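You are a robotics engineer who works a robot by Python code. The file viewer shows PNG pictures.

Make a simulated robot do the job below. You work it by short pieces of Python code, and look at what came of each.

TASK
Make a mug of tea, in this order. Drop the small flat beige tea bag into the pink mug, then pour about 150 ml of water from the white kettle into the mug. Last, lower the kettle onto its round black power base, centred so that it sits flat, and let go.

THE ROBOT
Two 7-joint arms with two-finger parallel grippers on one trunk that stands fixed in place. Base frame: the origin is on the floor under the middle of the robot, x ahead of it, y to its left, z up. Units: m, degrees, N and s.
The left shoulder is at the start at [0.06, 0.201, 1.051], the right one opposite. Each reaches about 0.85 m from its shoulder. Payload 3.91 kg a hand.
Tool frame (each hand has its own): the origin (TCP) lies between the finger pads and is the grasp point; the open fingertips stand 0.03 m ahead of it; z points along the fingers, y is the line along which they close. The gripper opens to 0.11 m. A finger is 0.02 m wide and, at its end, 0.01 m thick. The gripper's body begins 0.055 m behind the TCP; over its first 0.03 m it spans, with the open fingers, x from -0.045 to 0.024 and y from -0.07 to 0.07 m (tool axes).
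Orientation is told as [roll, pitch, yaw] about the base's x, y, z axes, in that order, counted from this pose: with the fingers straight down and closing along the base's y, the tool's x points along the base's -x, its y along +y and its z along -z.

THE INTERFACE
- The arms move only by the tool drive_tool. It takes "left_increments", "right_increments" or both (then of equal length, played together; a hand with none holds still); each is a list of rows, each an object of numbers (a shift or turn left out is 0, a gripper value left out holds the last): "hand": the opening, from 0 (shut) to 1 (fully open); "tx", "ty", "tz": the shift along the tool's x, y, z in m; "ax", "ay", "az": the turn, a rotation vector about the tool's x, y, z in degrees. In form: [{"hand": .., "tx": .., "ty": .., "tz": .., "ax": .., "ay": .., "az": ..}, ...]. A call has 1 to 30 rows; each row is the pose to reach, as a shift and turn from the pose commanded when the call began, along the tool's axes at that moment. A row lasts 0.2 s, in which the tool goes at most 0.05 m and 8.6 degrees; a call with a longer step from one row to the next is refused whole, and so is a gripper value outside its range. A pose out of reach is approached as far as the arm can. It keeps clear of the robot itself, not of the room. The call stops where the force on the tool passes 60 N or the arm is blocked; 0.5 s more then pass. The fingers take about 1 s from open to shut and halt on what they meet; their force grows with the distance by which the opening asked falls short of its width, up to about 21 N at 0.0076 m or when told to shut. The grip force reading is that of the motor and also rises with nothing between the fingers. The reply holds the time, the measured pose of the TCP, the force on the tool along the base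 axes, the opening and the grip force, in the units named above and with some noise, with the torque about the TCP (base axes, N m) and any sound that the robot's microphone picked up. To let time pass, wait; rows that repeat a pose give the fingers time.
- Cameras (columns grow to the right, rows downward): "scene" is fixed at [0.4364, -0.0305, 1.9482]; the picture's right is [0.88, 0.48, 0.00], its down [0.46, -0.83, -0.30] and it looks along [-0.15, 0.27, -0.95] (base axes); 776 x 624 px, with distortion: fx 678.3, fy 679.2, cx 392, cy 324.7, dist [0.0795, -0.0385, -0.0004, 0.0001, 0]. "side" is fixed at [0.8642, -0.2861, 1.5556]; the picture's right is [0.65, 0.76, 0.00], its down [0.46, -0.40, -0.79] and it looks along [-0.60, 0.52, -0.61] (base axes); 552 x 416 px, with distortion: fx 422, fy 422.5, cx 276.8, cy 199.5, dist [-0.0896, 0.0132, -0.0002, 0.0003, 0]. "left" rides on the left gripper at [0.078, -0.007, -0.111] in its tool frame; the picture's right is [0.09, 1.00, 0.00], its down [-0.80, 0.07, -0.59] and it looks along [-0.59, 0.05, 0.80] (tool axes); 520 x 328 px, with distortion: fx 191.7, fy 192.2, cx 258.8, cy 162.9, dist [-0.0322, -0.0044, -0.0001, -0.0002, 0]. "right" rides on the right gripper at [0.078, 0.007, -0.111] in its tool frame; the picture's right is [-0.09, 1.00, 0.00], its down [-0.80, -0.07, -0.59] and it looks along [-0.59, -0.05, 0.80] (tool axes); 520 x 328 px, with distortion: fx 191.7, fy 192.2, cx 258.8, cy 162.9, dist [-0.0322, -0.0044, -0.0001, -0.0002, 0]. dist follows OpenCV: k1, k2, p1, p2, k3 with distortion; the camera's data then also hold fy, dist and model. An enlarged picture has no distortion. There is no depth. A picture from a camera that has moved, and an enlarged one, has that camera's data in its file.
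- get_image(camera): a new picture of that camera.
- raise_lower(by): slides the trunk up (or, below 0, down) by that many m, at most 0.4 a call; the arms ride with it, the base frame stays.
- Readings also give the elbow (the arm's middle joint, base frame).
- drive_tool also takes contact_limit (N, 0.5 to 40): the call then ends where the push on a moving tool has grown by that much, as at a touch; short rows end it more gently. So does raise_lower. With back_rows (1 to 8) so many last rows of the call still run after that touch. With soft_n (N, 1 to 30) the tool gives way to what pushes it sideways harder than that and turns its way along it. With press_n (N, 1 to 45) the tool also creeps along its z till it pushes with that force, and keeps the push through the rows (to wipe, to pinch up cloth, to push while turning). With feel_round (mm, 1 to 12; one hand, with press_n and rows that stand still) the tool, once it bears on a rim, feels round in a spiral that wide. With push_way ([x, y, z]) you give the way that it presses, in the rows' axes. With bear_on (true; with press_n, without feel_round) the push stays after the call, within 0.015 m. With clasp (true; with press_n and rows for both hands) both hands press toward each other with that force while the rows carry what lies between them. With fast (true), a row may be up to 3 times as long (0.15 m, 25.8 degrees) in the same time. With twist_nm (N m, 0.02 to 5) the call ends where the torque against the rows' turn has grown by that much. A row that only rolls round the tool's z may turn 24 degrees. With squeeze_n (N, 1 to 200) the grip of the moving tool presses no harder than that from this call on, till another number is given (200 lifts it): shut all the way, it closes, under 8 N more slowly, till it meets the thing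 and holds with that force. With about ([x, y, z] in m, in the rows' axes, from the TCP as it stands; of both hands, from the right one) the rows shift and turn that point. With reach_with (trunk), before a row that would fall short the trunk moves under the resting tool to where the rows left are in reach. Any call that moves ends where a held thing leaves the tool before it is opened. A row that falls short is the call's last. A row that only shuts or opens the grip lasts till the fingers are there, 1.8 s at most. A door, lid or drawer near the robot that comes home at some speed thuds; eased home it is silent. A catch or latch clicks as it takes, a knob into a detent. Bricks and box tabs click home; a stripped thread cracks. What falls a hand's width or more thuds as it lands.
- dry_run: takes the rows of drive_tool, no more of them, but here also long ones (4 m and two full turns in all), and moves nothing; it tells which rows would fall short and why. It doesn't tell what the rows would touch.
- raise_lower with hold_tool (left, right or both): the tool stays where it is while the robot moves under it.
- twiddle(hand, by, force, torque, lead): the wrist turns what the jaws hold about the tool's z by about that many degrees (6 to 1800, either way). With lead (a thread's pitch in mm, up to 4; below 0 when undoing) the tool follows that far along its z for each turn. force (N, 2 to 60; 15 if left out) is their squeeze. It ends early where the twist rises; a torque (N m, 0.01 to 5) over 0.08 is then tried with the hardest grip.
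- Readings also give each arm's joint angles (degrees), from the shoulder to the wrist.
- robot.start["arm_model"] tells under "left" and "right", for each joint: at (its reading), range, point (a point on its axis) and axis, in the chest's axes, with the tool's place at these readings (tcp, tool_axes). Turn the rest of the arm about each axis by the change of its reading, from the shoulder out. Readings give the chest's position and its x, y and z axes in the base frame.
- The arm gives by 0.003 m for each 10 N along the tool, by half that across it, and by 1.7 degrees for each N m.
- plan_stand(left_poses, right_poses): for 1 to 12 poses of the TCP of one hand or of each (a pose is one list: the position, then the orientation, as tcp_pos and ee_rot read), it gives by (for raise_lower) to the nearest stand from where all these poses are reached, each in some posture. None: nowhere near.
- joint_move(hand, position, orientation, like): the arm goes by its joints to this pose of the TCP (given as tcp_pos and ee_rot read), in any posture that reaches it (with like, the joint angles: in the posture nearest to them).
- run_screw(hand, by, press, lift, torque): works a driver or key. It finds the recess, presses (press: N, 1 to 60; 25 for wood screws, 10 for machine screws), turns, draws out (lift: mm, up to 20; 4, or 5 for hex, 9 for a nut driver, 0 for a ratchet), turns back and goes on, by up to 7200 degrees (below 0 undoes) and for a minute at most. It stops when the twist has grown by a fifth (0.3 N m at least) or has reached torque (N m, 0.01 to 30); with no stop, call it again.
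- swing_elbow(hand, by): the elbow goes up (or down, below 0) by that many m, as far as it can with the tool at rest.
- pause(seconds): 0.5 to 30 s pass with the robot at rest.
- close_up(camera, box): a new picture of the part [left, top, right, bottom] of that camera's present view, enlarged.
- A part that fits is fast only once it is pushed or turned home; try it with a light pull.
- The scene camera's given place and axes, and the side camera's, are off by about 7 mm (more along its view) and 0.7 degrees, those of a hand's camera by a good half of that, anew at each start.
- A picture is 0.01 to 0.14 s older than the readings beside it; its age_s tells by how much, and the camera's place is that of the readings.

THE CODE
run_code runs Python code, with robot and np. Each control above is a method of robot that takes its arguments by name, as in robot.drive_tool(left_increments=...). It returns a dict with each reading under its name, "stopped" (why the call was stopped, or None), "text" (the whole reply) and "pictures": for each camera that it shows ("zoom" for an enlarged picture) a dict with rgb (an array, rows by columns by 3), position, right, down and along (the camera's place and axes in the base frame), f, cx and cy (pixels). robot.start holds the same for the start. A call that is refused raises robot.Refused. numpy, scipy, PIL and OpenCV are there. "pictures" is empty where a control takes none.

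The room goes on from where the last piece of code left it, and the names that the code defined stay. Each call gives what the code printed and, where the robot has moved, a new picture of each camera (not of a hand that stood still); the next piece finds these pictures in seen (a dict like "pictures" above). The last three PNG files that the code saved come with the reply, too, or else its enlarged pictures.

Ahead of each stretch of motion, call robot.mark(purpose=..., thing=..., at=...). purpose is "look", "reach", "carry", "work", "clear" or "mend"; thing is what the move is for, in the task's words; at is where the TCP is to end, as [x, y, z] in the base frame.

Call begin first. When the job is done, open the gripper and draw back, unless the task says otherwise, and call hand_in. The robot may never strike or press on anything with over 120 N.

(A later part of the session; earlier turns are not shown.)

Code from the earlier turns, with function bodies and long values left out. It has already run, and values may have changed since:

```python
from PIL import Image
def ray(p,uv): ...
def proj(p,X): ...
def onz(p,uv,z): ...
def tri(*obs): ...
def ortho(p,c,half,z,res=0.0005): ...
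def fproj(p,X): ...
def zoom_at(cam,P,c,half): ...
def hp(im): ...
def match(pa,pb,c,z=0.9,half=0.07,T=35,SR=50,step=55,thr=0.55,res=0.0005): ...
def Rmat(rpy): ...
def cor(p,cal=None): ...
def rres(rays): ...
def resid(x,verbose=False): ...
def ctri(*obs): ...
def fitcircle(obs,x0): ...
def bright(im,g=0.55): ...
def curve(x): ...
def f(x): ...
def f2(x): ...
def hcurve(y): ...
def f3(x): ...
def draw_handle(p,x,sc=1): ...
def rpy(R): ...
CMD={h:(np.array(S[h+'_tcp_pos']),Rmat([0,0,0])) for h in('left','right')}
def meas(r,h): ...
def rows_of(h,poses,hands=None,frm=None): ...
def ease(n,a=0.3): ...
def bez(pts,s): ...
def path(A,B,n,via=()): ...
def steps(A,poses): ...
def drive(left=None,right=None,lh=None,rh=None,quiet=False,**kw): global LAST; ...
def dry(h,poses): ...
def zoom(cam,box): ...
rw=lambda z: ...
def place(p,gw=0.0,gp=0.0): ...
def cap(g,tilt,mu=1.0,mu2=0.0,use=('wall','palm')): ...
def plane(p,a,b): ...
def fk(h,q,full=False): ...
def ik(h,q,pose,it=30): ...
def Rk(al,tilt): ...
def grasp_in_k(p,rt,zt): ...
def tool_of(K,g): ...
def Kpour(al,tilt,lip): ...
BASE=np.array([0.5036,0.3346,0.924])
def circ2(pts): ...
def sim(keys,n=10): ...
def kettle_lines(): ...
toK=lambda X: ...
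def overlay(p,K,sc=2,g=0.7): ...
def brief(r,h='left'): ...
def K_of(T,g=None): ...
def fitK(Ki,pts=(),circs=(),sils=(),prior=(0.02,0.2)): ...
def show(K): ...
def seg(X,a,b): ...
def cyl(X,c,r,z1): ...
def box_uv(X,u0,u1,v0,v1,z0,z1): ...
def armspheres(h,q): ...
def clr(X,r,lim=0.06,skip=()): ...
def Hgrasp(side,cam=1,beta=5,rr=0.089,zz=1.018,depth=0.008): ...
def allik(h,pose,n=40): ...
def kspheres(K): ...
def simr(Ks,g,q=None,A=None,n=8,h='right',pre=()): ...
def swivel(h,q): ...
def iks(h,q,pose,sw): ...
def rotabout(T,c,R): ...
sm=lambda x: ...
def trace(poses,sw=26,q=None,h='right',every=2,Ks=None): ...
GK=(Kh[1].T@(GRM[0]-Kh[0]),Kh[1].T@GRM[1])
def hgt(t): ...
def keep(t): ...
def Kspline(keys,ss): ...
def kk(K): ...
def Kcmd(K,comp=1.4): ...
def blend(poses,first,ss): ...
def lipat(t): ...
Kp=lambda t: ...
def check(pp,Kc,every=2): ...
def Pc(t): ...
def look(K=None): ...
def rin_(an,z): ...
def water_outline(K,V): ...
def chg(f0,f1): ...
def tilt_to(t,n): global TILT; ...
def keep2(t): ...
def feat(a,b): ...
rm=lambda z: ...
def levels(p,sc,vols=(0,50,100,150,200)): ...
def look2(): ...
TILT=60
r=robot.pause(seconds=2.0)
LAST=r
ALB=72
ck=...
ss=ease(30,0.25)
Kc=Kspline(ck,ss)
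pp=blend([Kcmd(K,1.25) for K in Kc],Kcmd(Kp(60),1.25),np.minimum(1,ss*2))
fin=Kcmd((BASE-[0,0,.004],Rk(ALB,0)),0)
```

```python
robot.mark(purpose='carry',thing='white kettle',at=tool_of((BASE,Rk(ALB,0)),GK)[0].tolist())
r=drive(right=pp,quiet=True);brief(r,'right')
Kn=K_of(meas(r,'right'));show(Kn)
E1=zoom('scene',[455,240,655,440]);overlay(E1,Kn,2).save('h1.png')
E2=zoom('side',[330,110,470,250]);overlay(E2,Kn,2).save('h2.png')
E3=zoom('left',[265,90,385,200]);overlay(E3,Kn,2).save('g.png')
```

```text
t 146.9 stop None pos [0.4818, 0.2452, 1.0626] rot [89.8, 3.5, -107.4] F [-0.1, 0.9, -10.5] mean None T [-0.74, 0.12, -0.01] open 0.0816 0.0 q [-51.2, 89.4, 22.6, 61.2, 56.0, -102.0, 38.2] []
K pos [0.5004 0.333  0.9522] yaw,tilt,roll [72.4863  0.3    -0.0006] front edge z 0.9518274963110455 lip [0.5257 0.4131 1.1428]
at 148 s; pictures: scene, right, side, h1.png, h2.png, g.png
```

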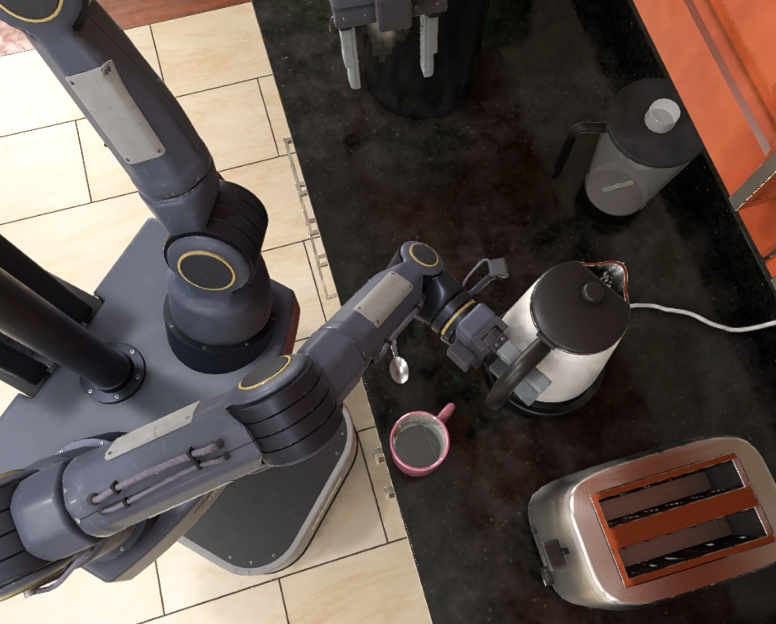

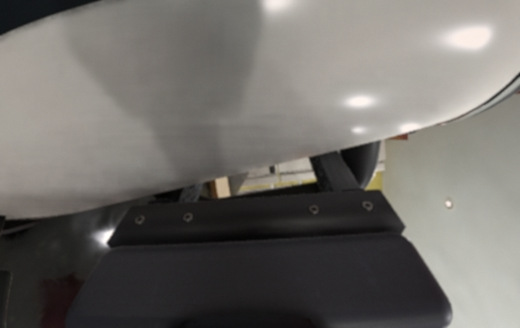

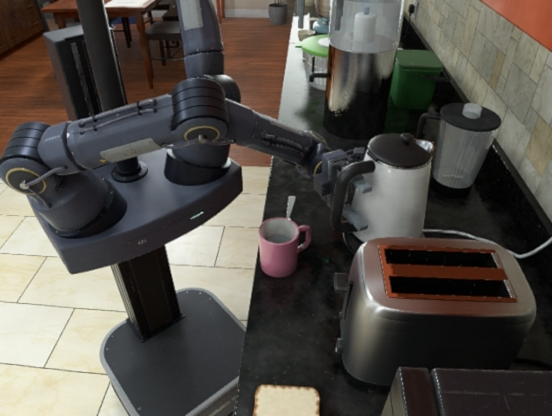

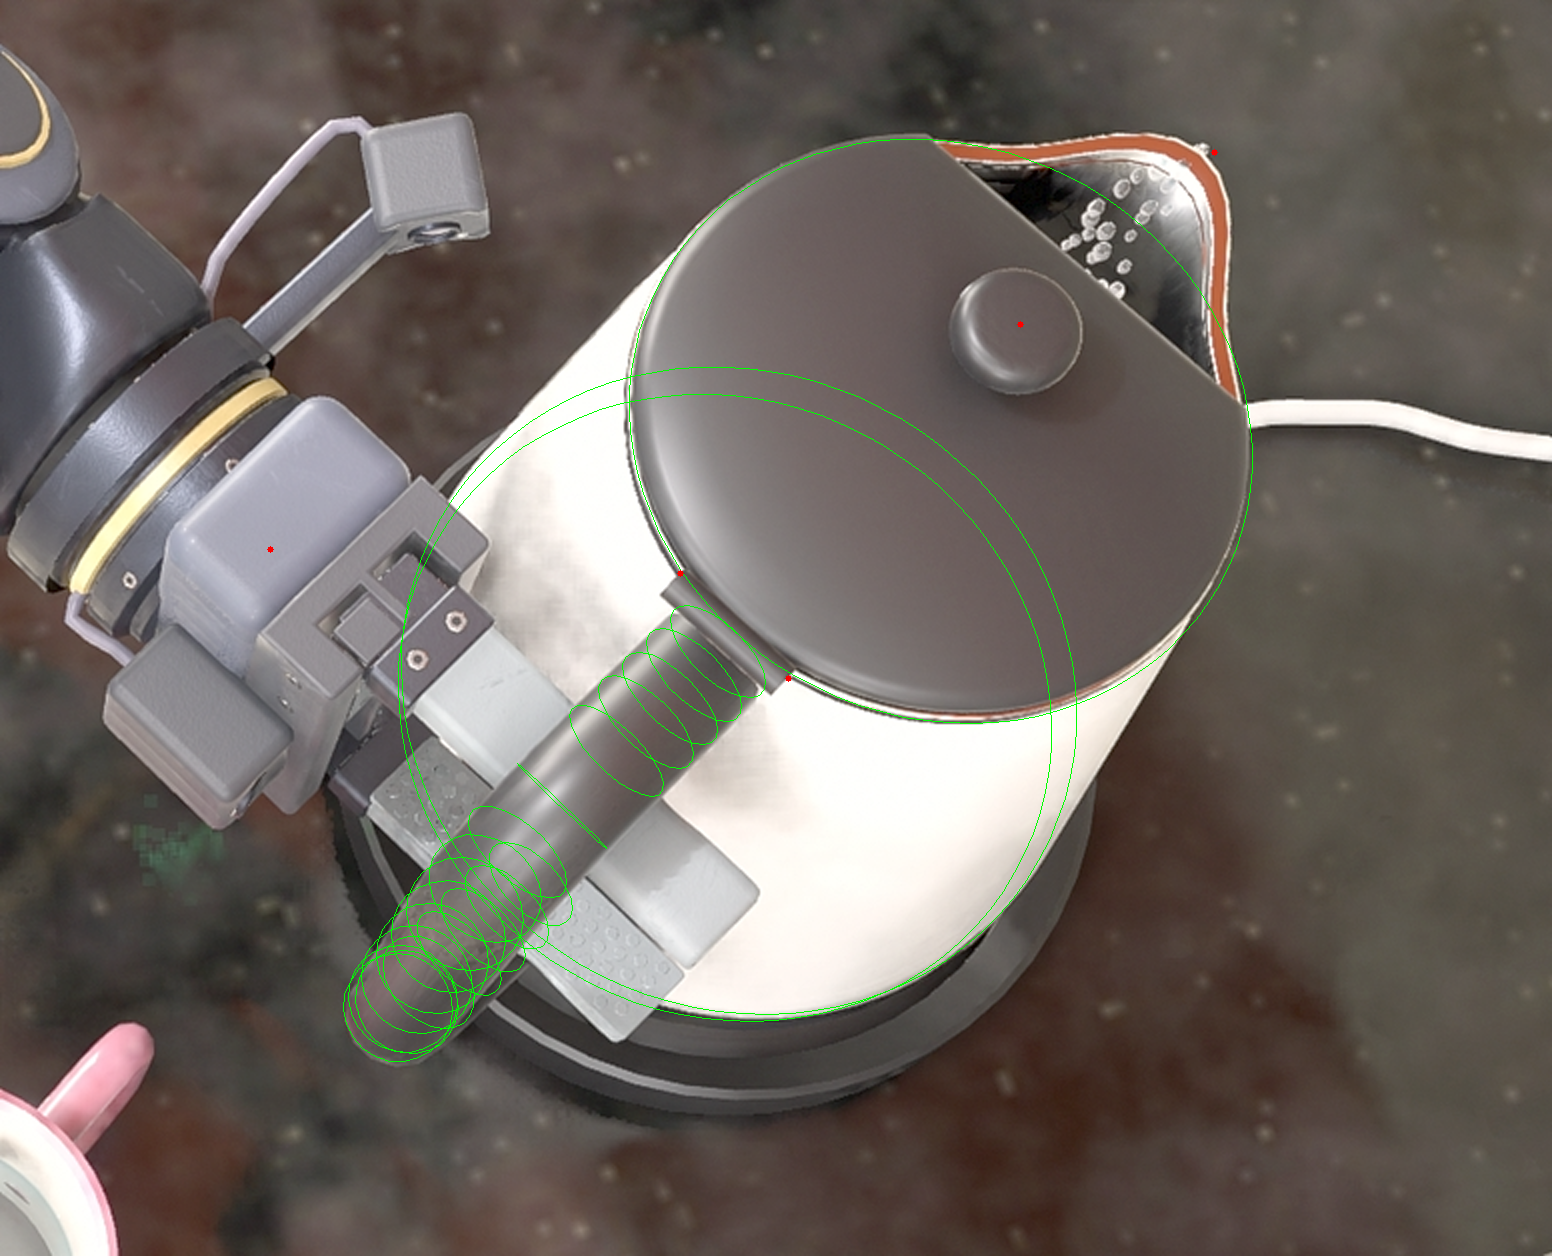

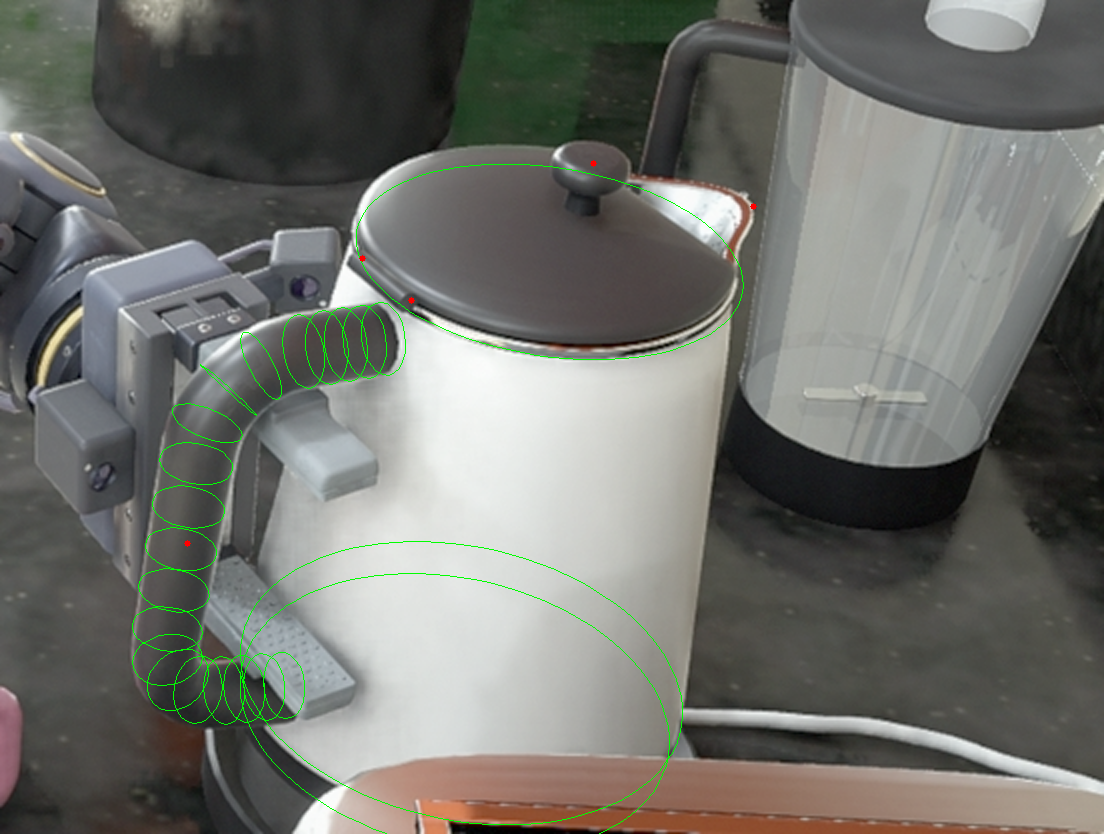

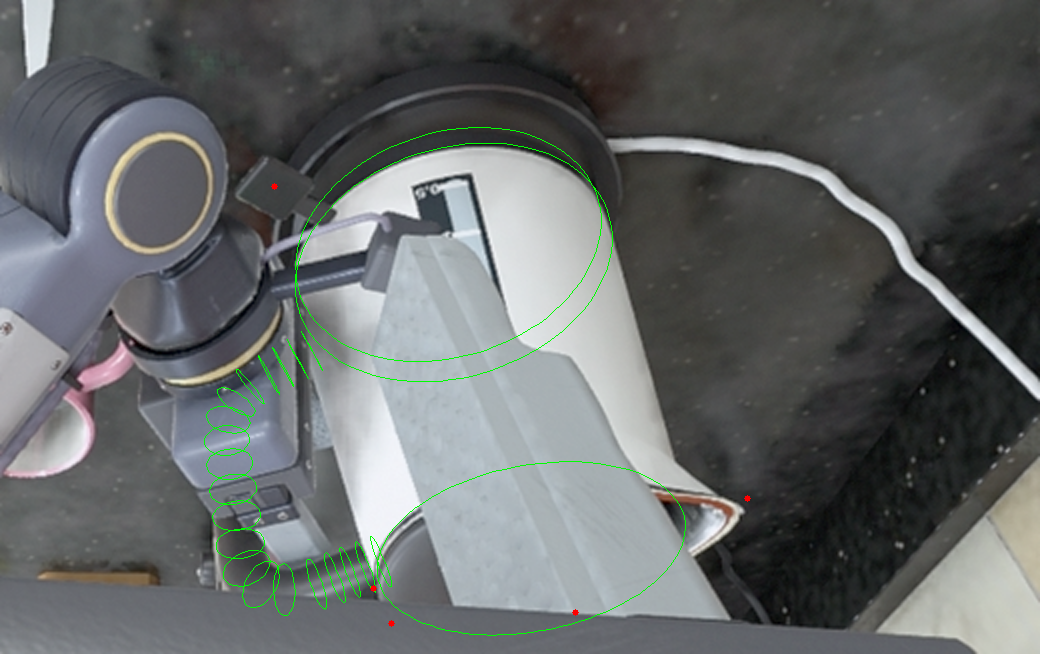

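```python
A=CMD['right'];sh=np.array([0.0035,0.002,0]);B=(A[0]+sh+[0,0,-0.033],A[1])
r=drive(right=path(A,B,12,via=[A[0]+sh+[0,0,-0.008],A[0]+sh+[0,0,-0.022]]),contact_limit=5,quiet=True);brief(r,'right');print(B[0])
Kn=K_of(meas(r,'right'));show(Kn)
E4=zoom('scene',[470,290,630,425]);Image.fromarray(bright(E4['rgb'],.6)).save('h1.png')
E6=zoom('left',[270,92,360,155]);overlay(E6,Kn,2,.6).save('g.png')
```

```text
t 153.3 stop stopped in row 12 (right hand): the force on the tool changed by as much as was asked; the commanded pose now lies on the row's line, as far along as the tool got pos [0.4858, 0.2471, 1.0355] rot [89.9, 3.7, -107.5] F [0.6, 0.8, -1.1] mean None T [-0.36, 0.13, 0.07] open 0.0816 0.1 q [-51.0, 93.0, 22.0, 58.5, 55.4, -101.1, 39.4] []
[0.4876 0.2484 1.0299]
K pos [0.5048 0.3352 0.9254] yaw,tilt,roll [72.3797  0.0998 -0.1   ] front edge z 0.9252944363015917 lip [0.5298 0.4147 1.1163]
at 154 s; pictures: scene, right, side, h1.png, g.png
```

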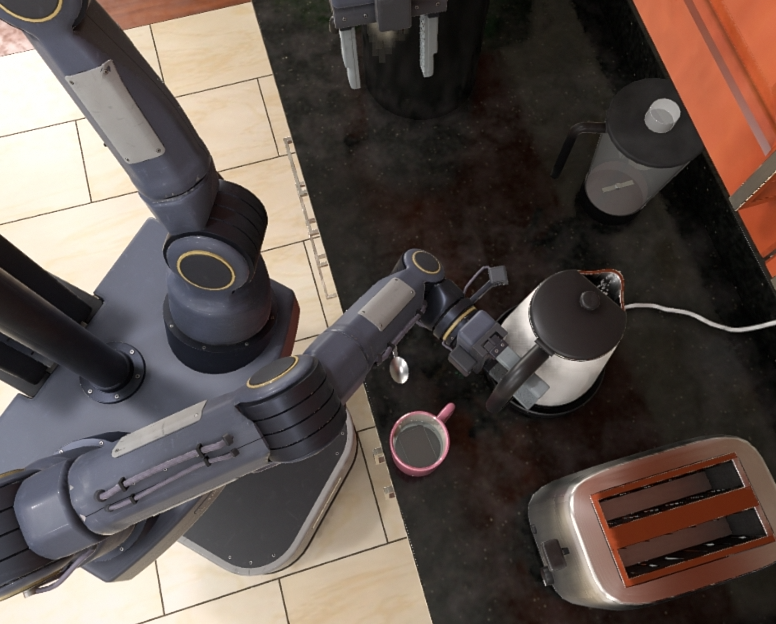

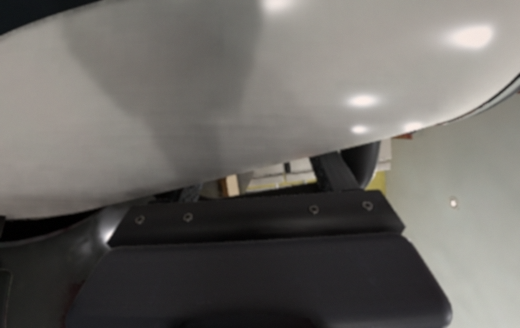

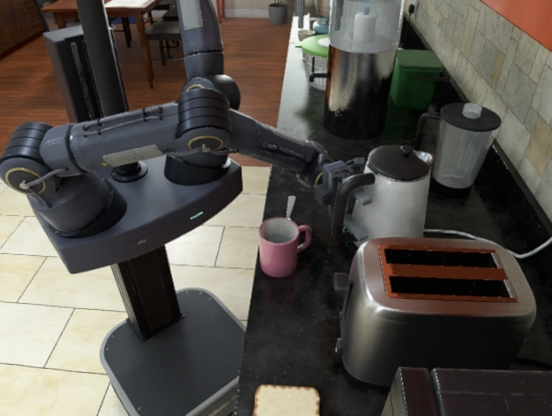

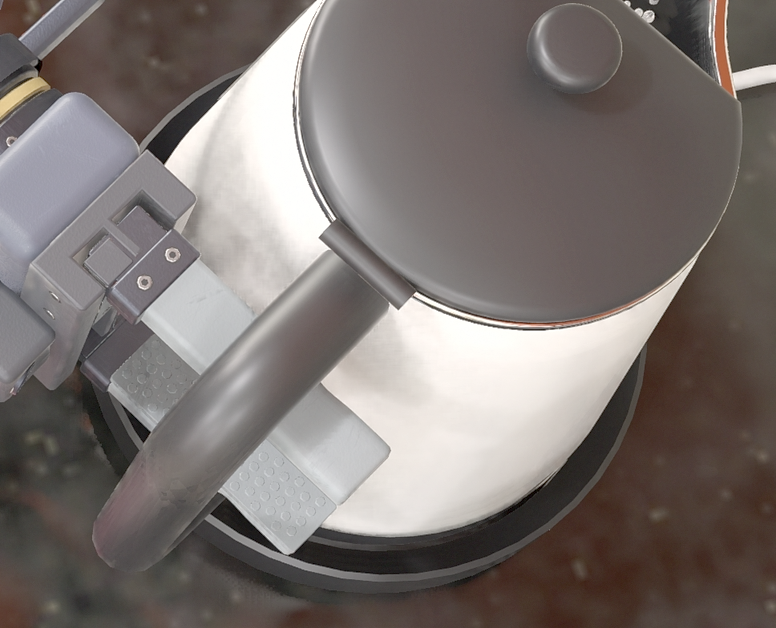

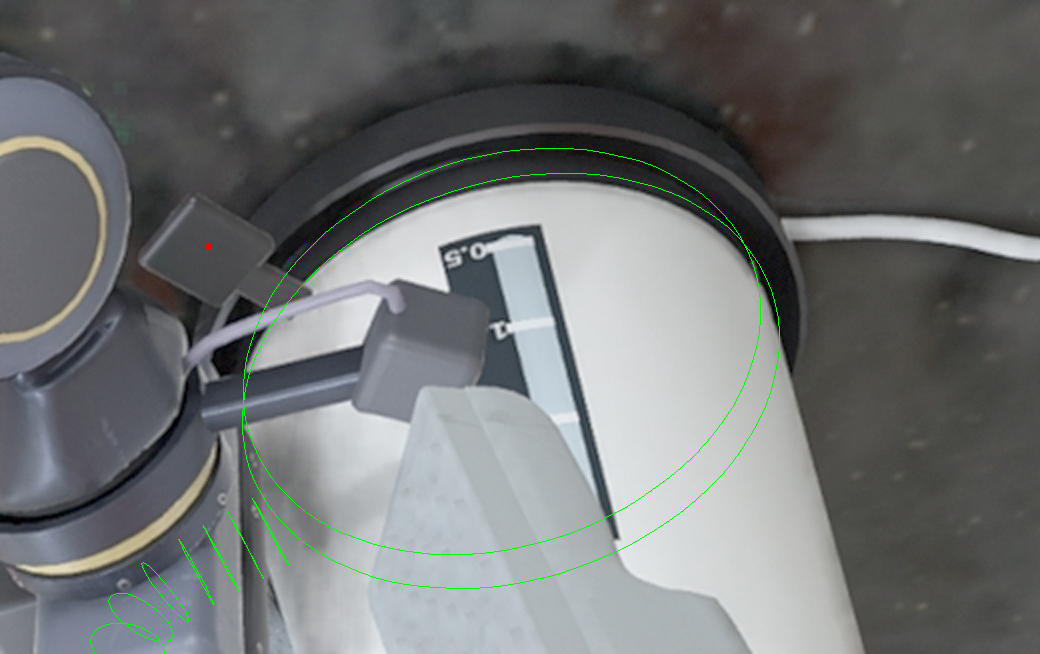

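```python
A=CMD['right'];ex_=Kn[1][:,0];zt=A[1][:,2]
B=(A[0]-0.0015*ex_+[0,0,0.001],A[1])
END=(B[0]-0.085*zt+[0,-0.01,0.09],A[1])
out=path(B,END,14,via=[B[0]-0.07*zt,B[0]-0.09*zt,B[0]-0.09*zt+[0,0,0.01]])
for p,R in out: print(np.round(A[1].T@(p-A[0]),3),end=' ')
q=np.array(LAST['right_joint angles'])
for ps in out[::3]: q,e=ik('right',q,ps);print(np.round(q),clr(*armspheres('right',q)))
d=dry('right',out)
robot.mark(purpose='clear',thing='white kettle',at=END[0].tolist())
r=drive(right=[B],rh=[0.5],quiet=True);brief(r,'right')
E7=zoom('scene',[455,240,655,440]);overlay(E7,(np.r_[BASE[:2],0.924],Rk(72.4,0)),2).save('h1.png')
E8=zoom('side',[330,110,470,250]);overlay(E8,(np.r_[BASE[:2],0.924],Rk(72.4,0)),2).save('h2.png')
```

```text
[-0.001  0.001 -0.001] [-0.001  0.001 -0.01 ] [-0.001  0.001 -0.025] [-0.001  0.001 -0.044] [-0.001  0.003 -0.06 ] [-0.001  0.005 -0.071] [-0.002  0.009 -0.079] [-0.002  0.016 -0.084] [-0.002  0.027 -0.086] [-0.003  0.043 -0.086] [-0.004  0.063 -0.085] [-0.005  0.081 -0.083] [-0.005  0.09  -0.082] [-0.005  0.092 -0.082] [ -51.   93.   22.   58.   55. -101.   39.] {'mug': 0.047, 'base': 0.035, 'ctr': 0.054}
[ -55.   94.   24.   60.   57. -106.   40.] {'base': 0.048, 'ctr': 0.054}
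[ -58.   93.   26.   60.   59. -109.   40.] {}
[ -58.   89.   27.   63.   60. -110.   38.] {}
[ -58.   83.   28.   66.   61. -111.   35.] {}
every row is in reach
t 156.5 stop None pos [0.4846, 0.2445, 1.0377] rot [89.8, 4.7, -107.5] F [0.4, 0.3, 0.0] mean None T [0.02, 0.01, -0.02] open 0.0547 0.0 q [-50.8, 92.7, 22.1, 59.2, 55.4, -101.5, 40.7] []
at 157 s; pictures: scene, right, side, h1.png, h2.png
```

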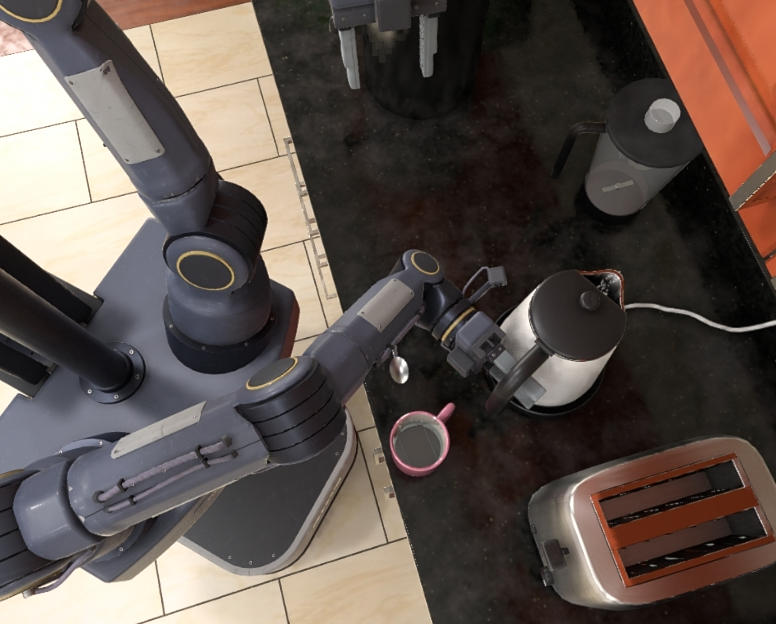

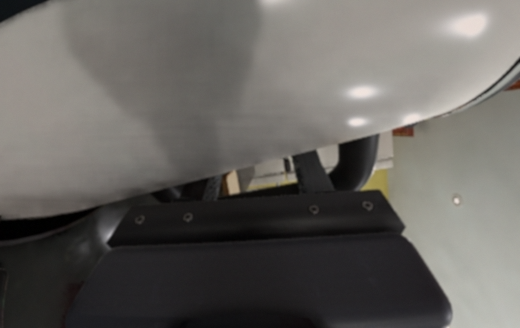

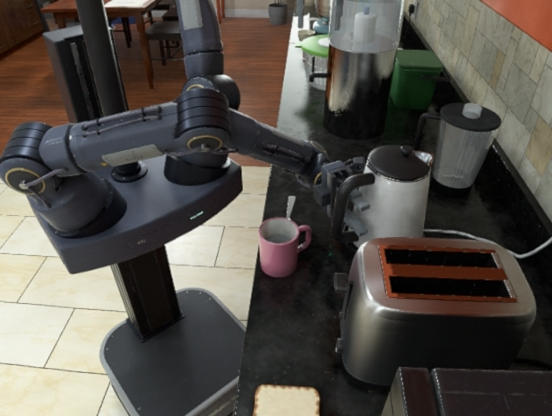

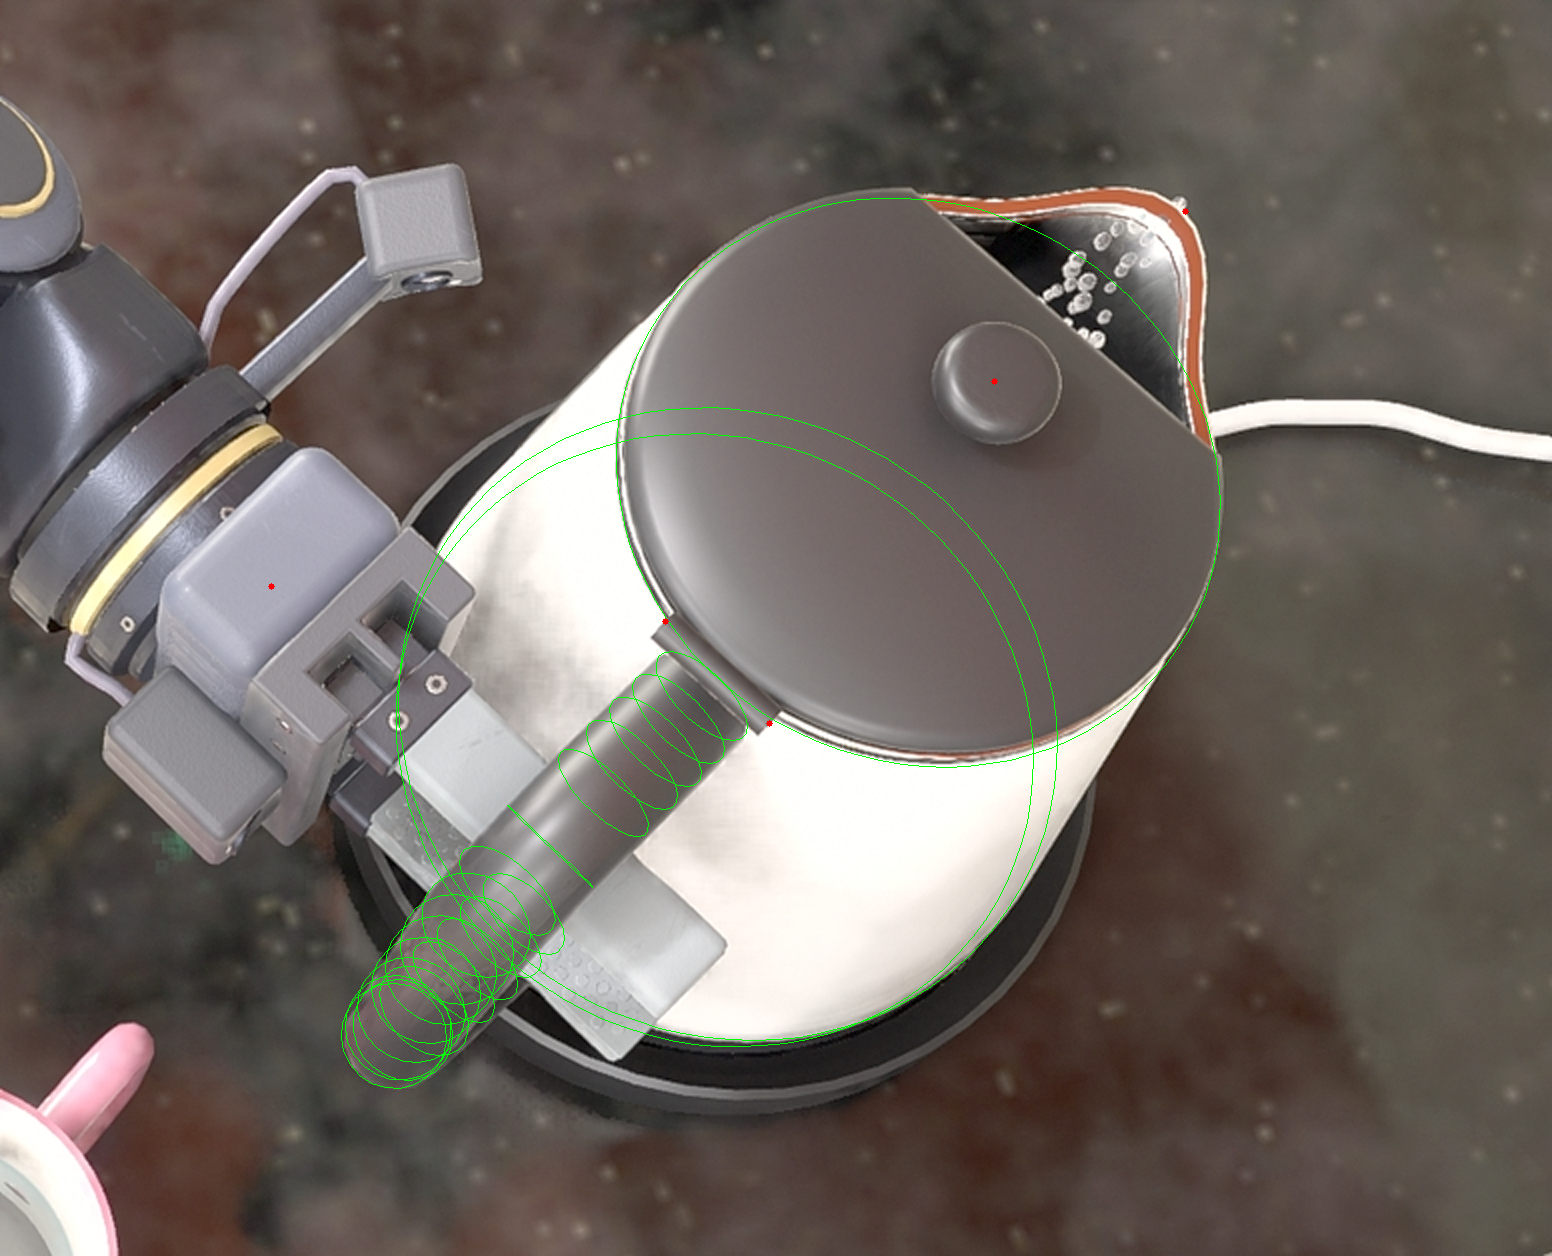

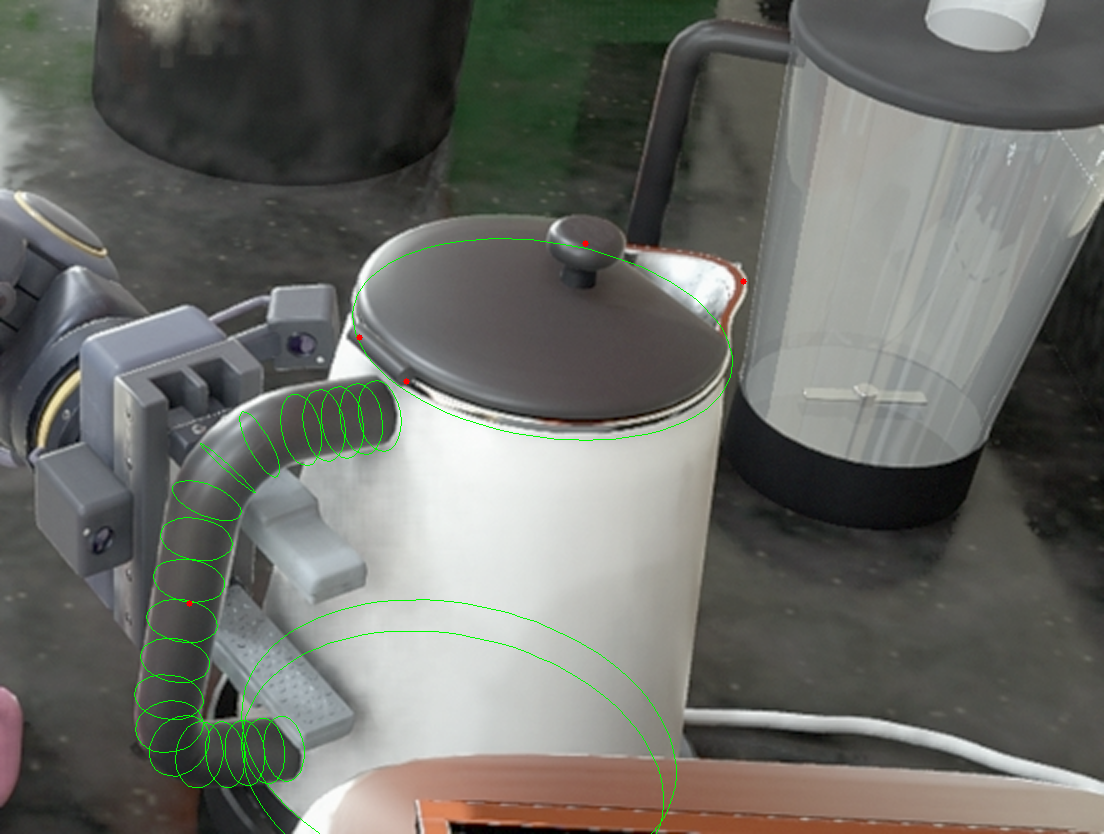

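```python
r=drive(right=out,rh=[None]*8+[0.6,0.75,0.9,1,None,None],quiet=True);brief(r,'right')
KE=(np.r_[0.5041,0.335,0.9255],Rk(72.4,0))
E9=zoom('scene',[370,240,655,490]);Image.fromarray(bright(E9['rgb'],.7)).resize((1164,942),Image.LANCZOS).save('h1.png')
E10=zoom('side',[245,125,455,290]);overlay(E10,KE,2).save('h2.png')
E11=zoom('left',[265,90,385,200]);Image.fromarray(bright(E11['rgb'],.6)).resize((1040,654),Image.LANCZOS).save('g.png')
```

```text
t 159.8 stop None pos [0.4038, 0.2599, 1.127] rot [89.7, 4.9, -107.5] F [0.2, 0.7, -0.2] mean None T [0.02, 0.01, 0.0] open 0.11 0.0 q [-65.3, 79.6, 13.9, 67.3, 74.4, -102.8, 40.3] []
at 160 s; pictures: scene, right, side, h1.png, h2.png, g.png
```

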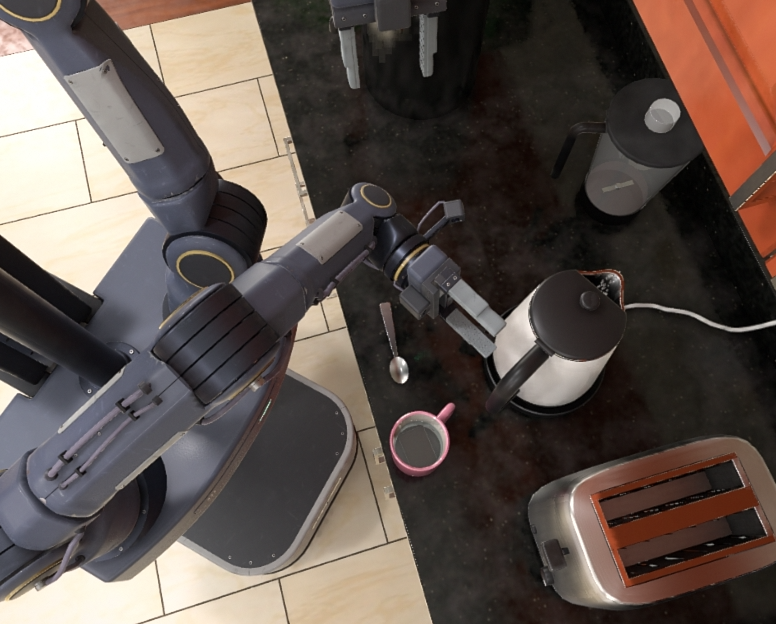

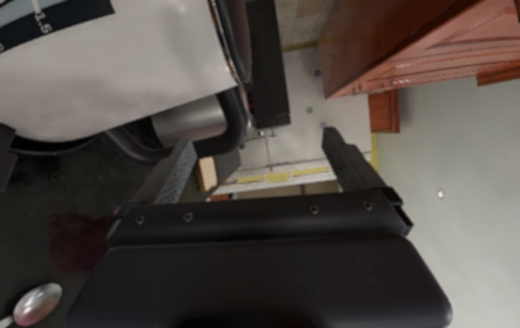

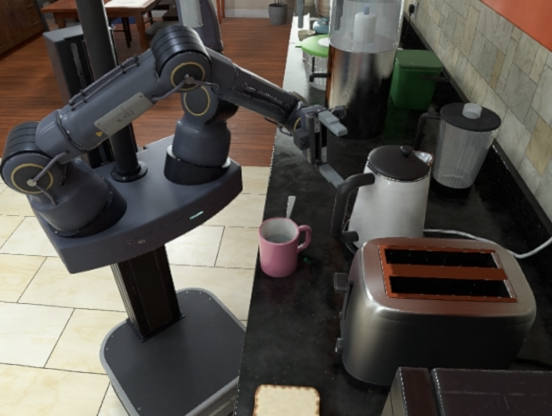

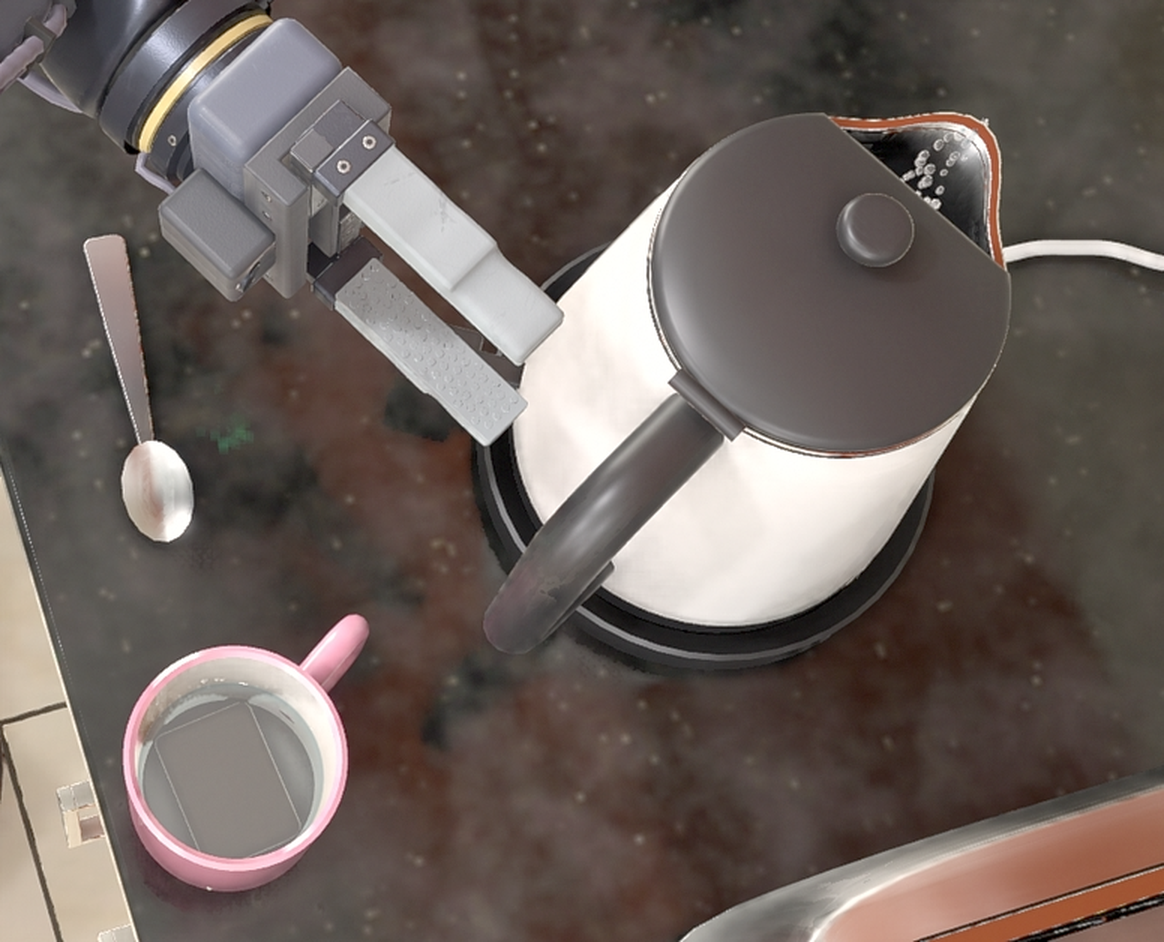

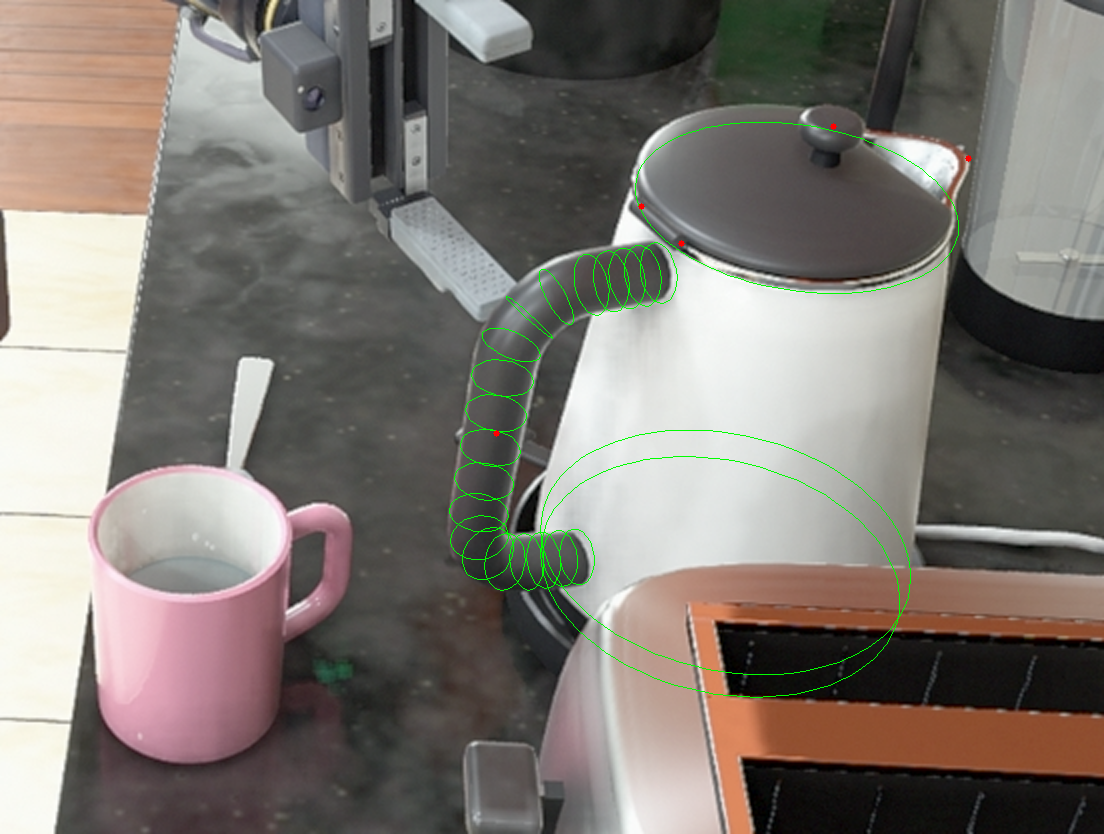

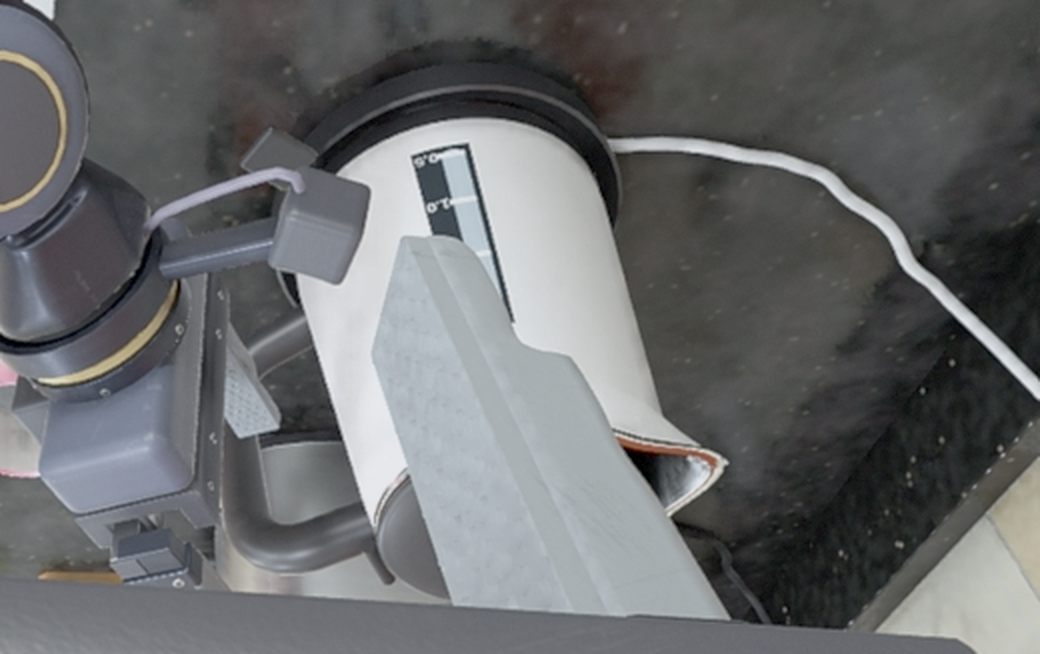

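```python
A=CMD['right'];END2=(np.array([0.39,0.19,1.21]),A[1]);pp=path(A,END2,8)
d=dry('right',pp)
if 'every row' in d['text']:
    robot.mark(purpose='clear',thing='white kettle',at=END2[0].tolist())
    r=drive(right=pp,quiet=True);brief(r,'right')
Kz=fitK(KE,[(E7,'knob',(997/2,383/2)),(E8,'knob',(586/2,242/2)),(E8,'hR',(406/2,378/2))],
 [(E9,'wb',[(720/1.5,625/1.5),(513/1.5,440/1.5),(640/1.5,610/1.5),(820/1.5,601/1.5)]),(E7,'rim',[(619/2,450/2),(940/2,764/2),(1222/2,490/2)]),(E8,'rim',[(585/2,435/2),(351/2,310/2),(731/2,355/2)]),(E10,'wb',[(536/2,520/2),(570/2,608/2)])]);show(Kz);print('off centre',Kz[0][:2]-BASE[:2])
W1=zoom('scene',[365,395,495,515]);W2=zoom('side',[235,205,335,305]);W3=zoom('left',[270,92,360,155])
```

```text
every row is in reach
t 161.7 stop None pos [0.3871, 0.1852, 1.2081] rot [89.7, 4.9, -107.5] F [-0.4, -0.3, -0.7] mean None T [0.04, -0.05, 0.02] open 0.11 0.0 q [-68.1, 59.9, 7.8, 87.2, 82.0, -99.6, 42.0] []
pinch shift [-0.0011  0.0005  0.0004] rot [ 0.1698  0.5864 -0.0945] res 0.94
K pos [0.5027 0.3327 0.9246] yaw,tilt,roll [72.3063  0.5865  0.1693] front edge z 0.9238464064366569 lip [0.529  0.4135 1.1148]
off centre [-0.0009 -0.0019]
at 162 s; pictures: scene, right, side, 322_zoom.png, 323_zoom.png, 324_zoom.png
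```

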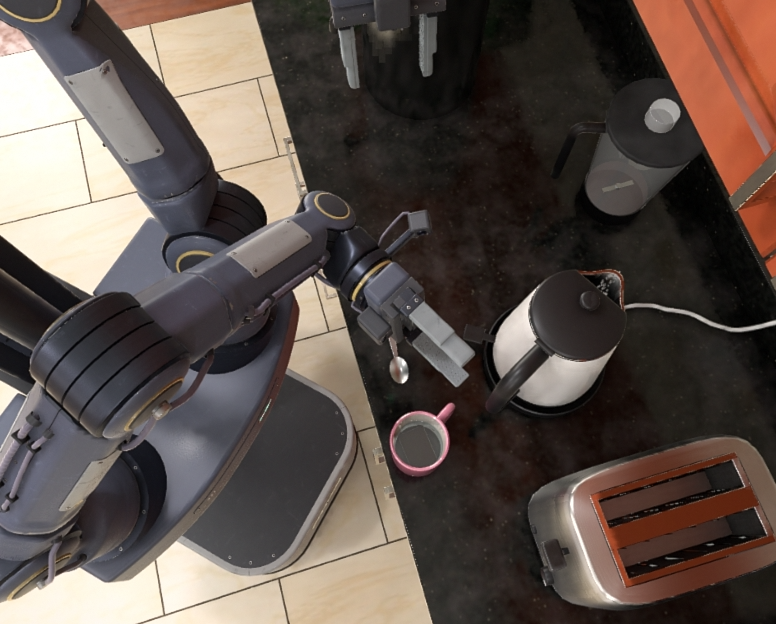

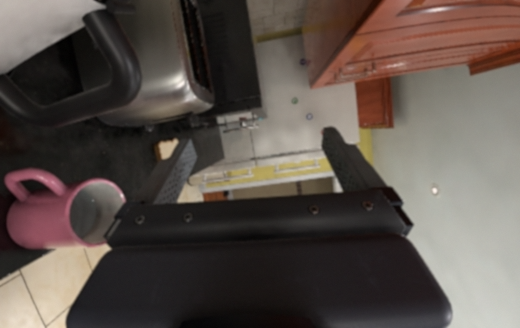

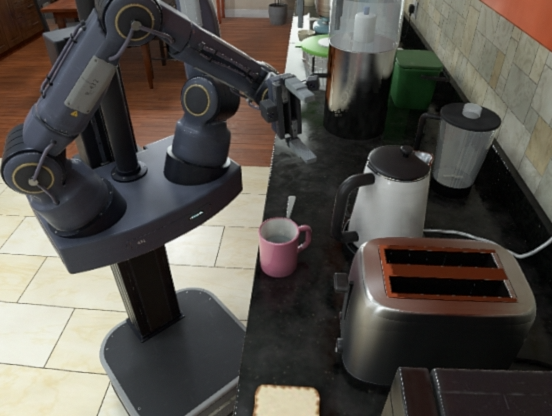

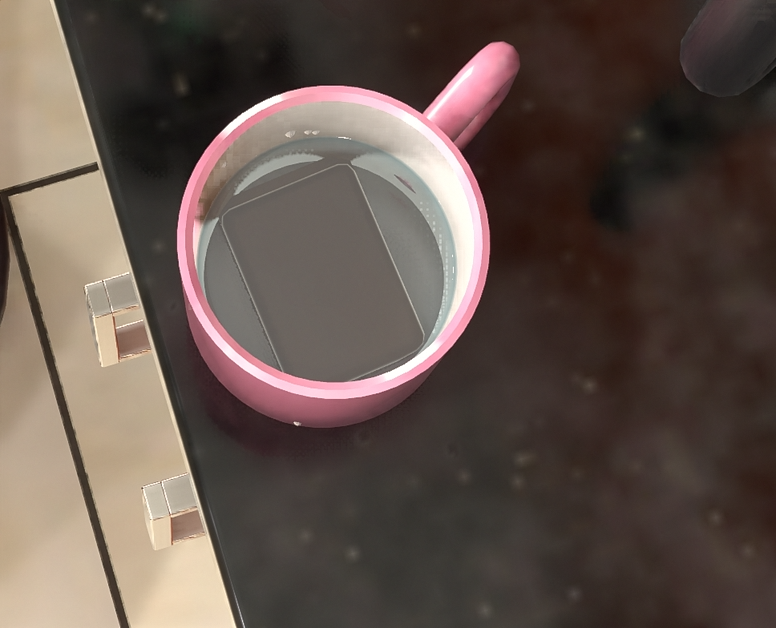

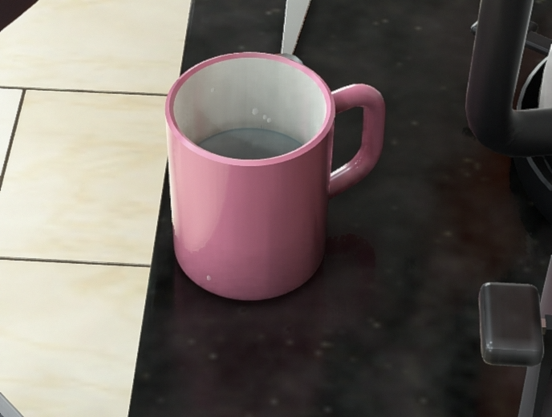

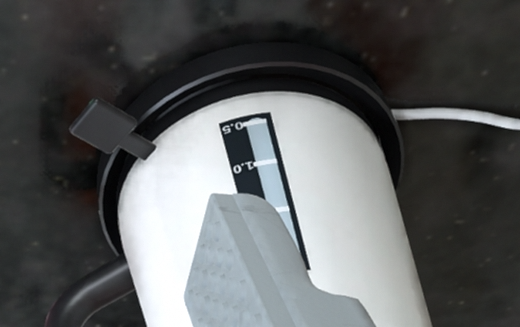

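Request:
hand_in()

```text
Handed in.
```

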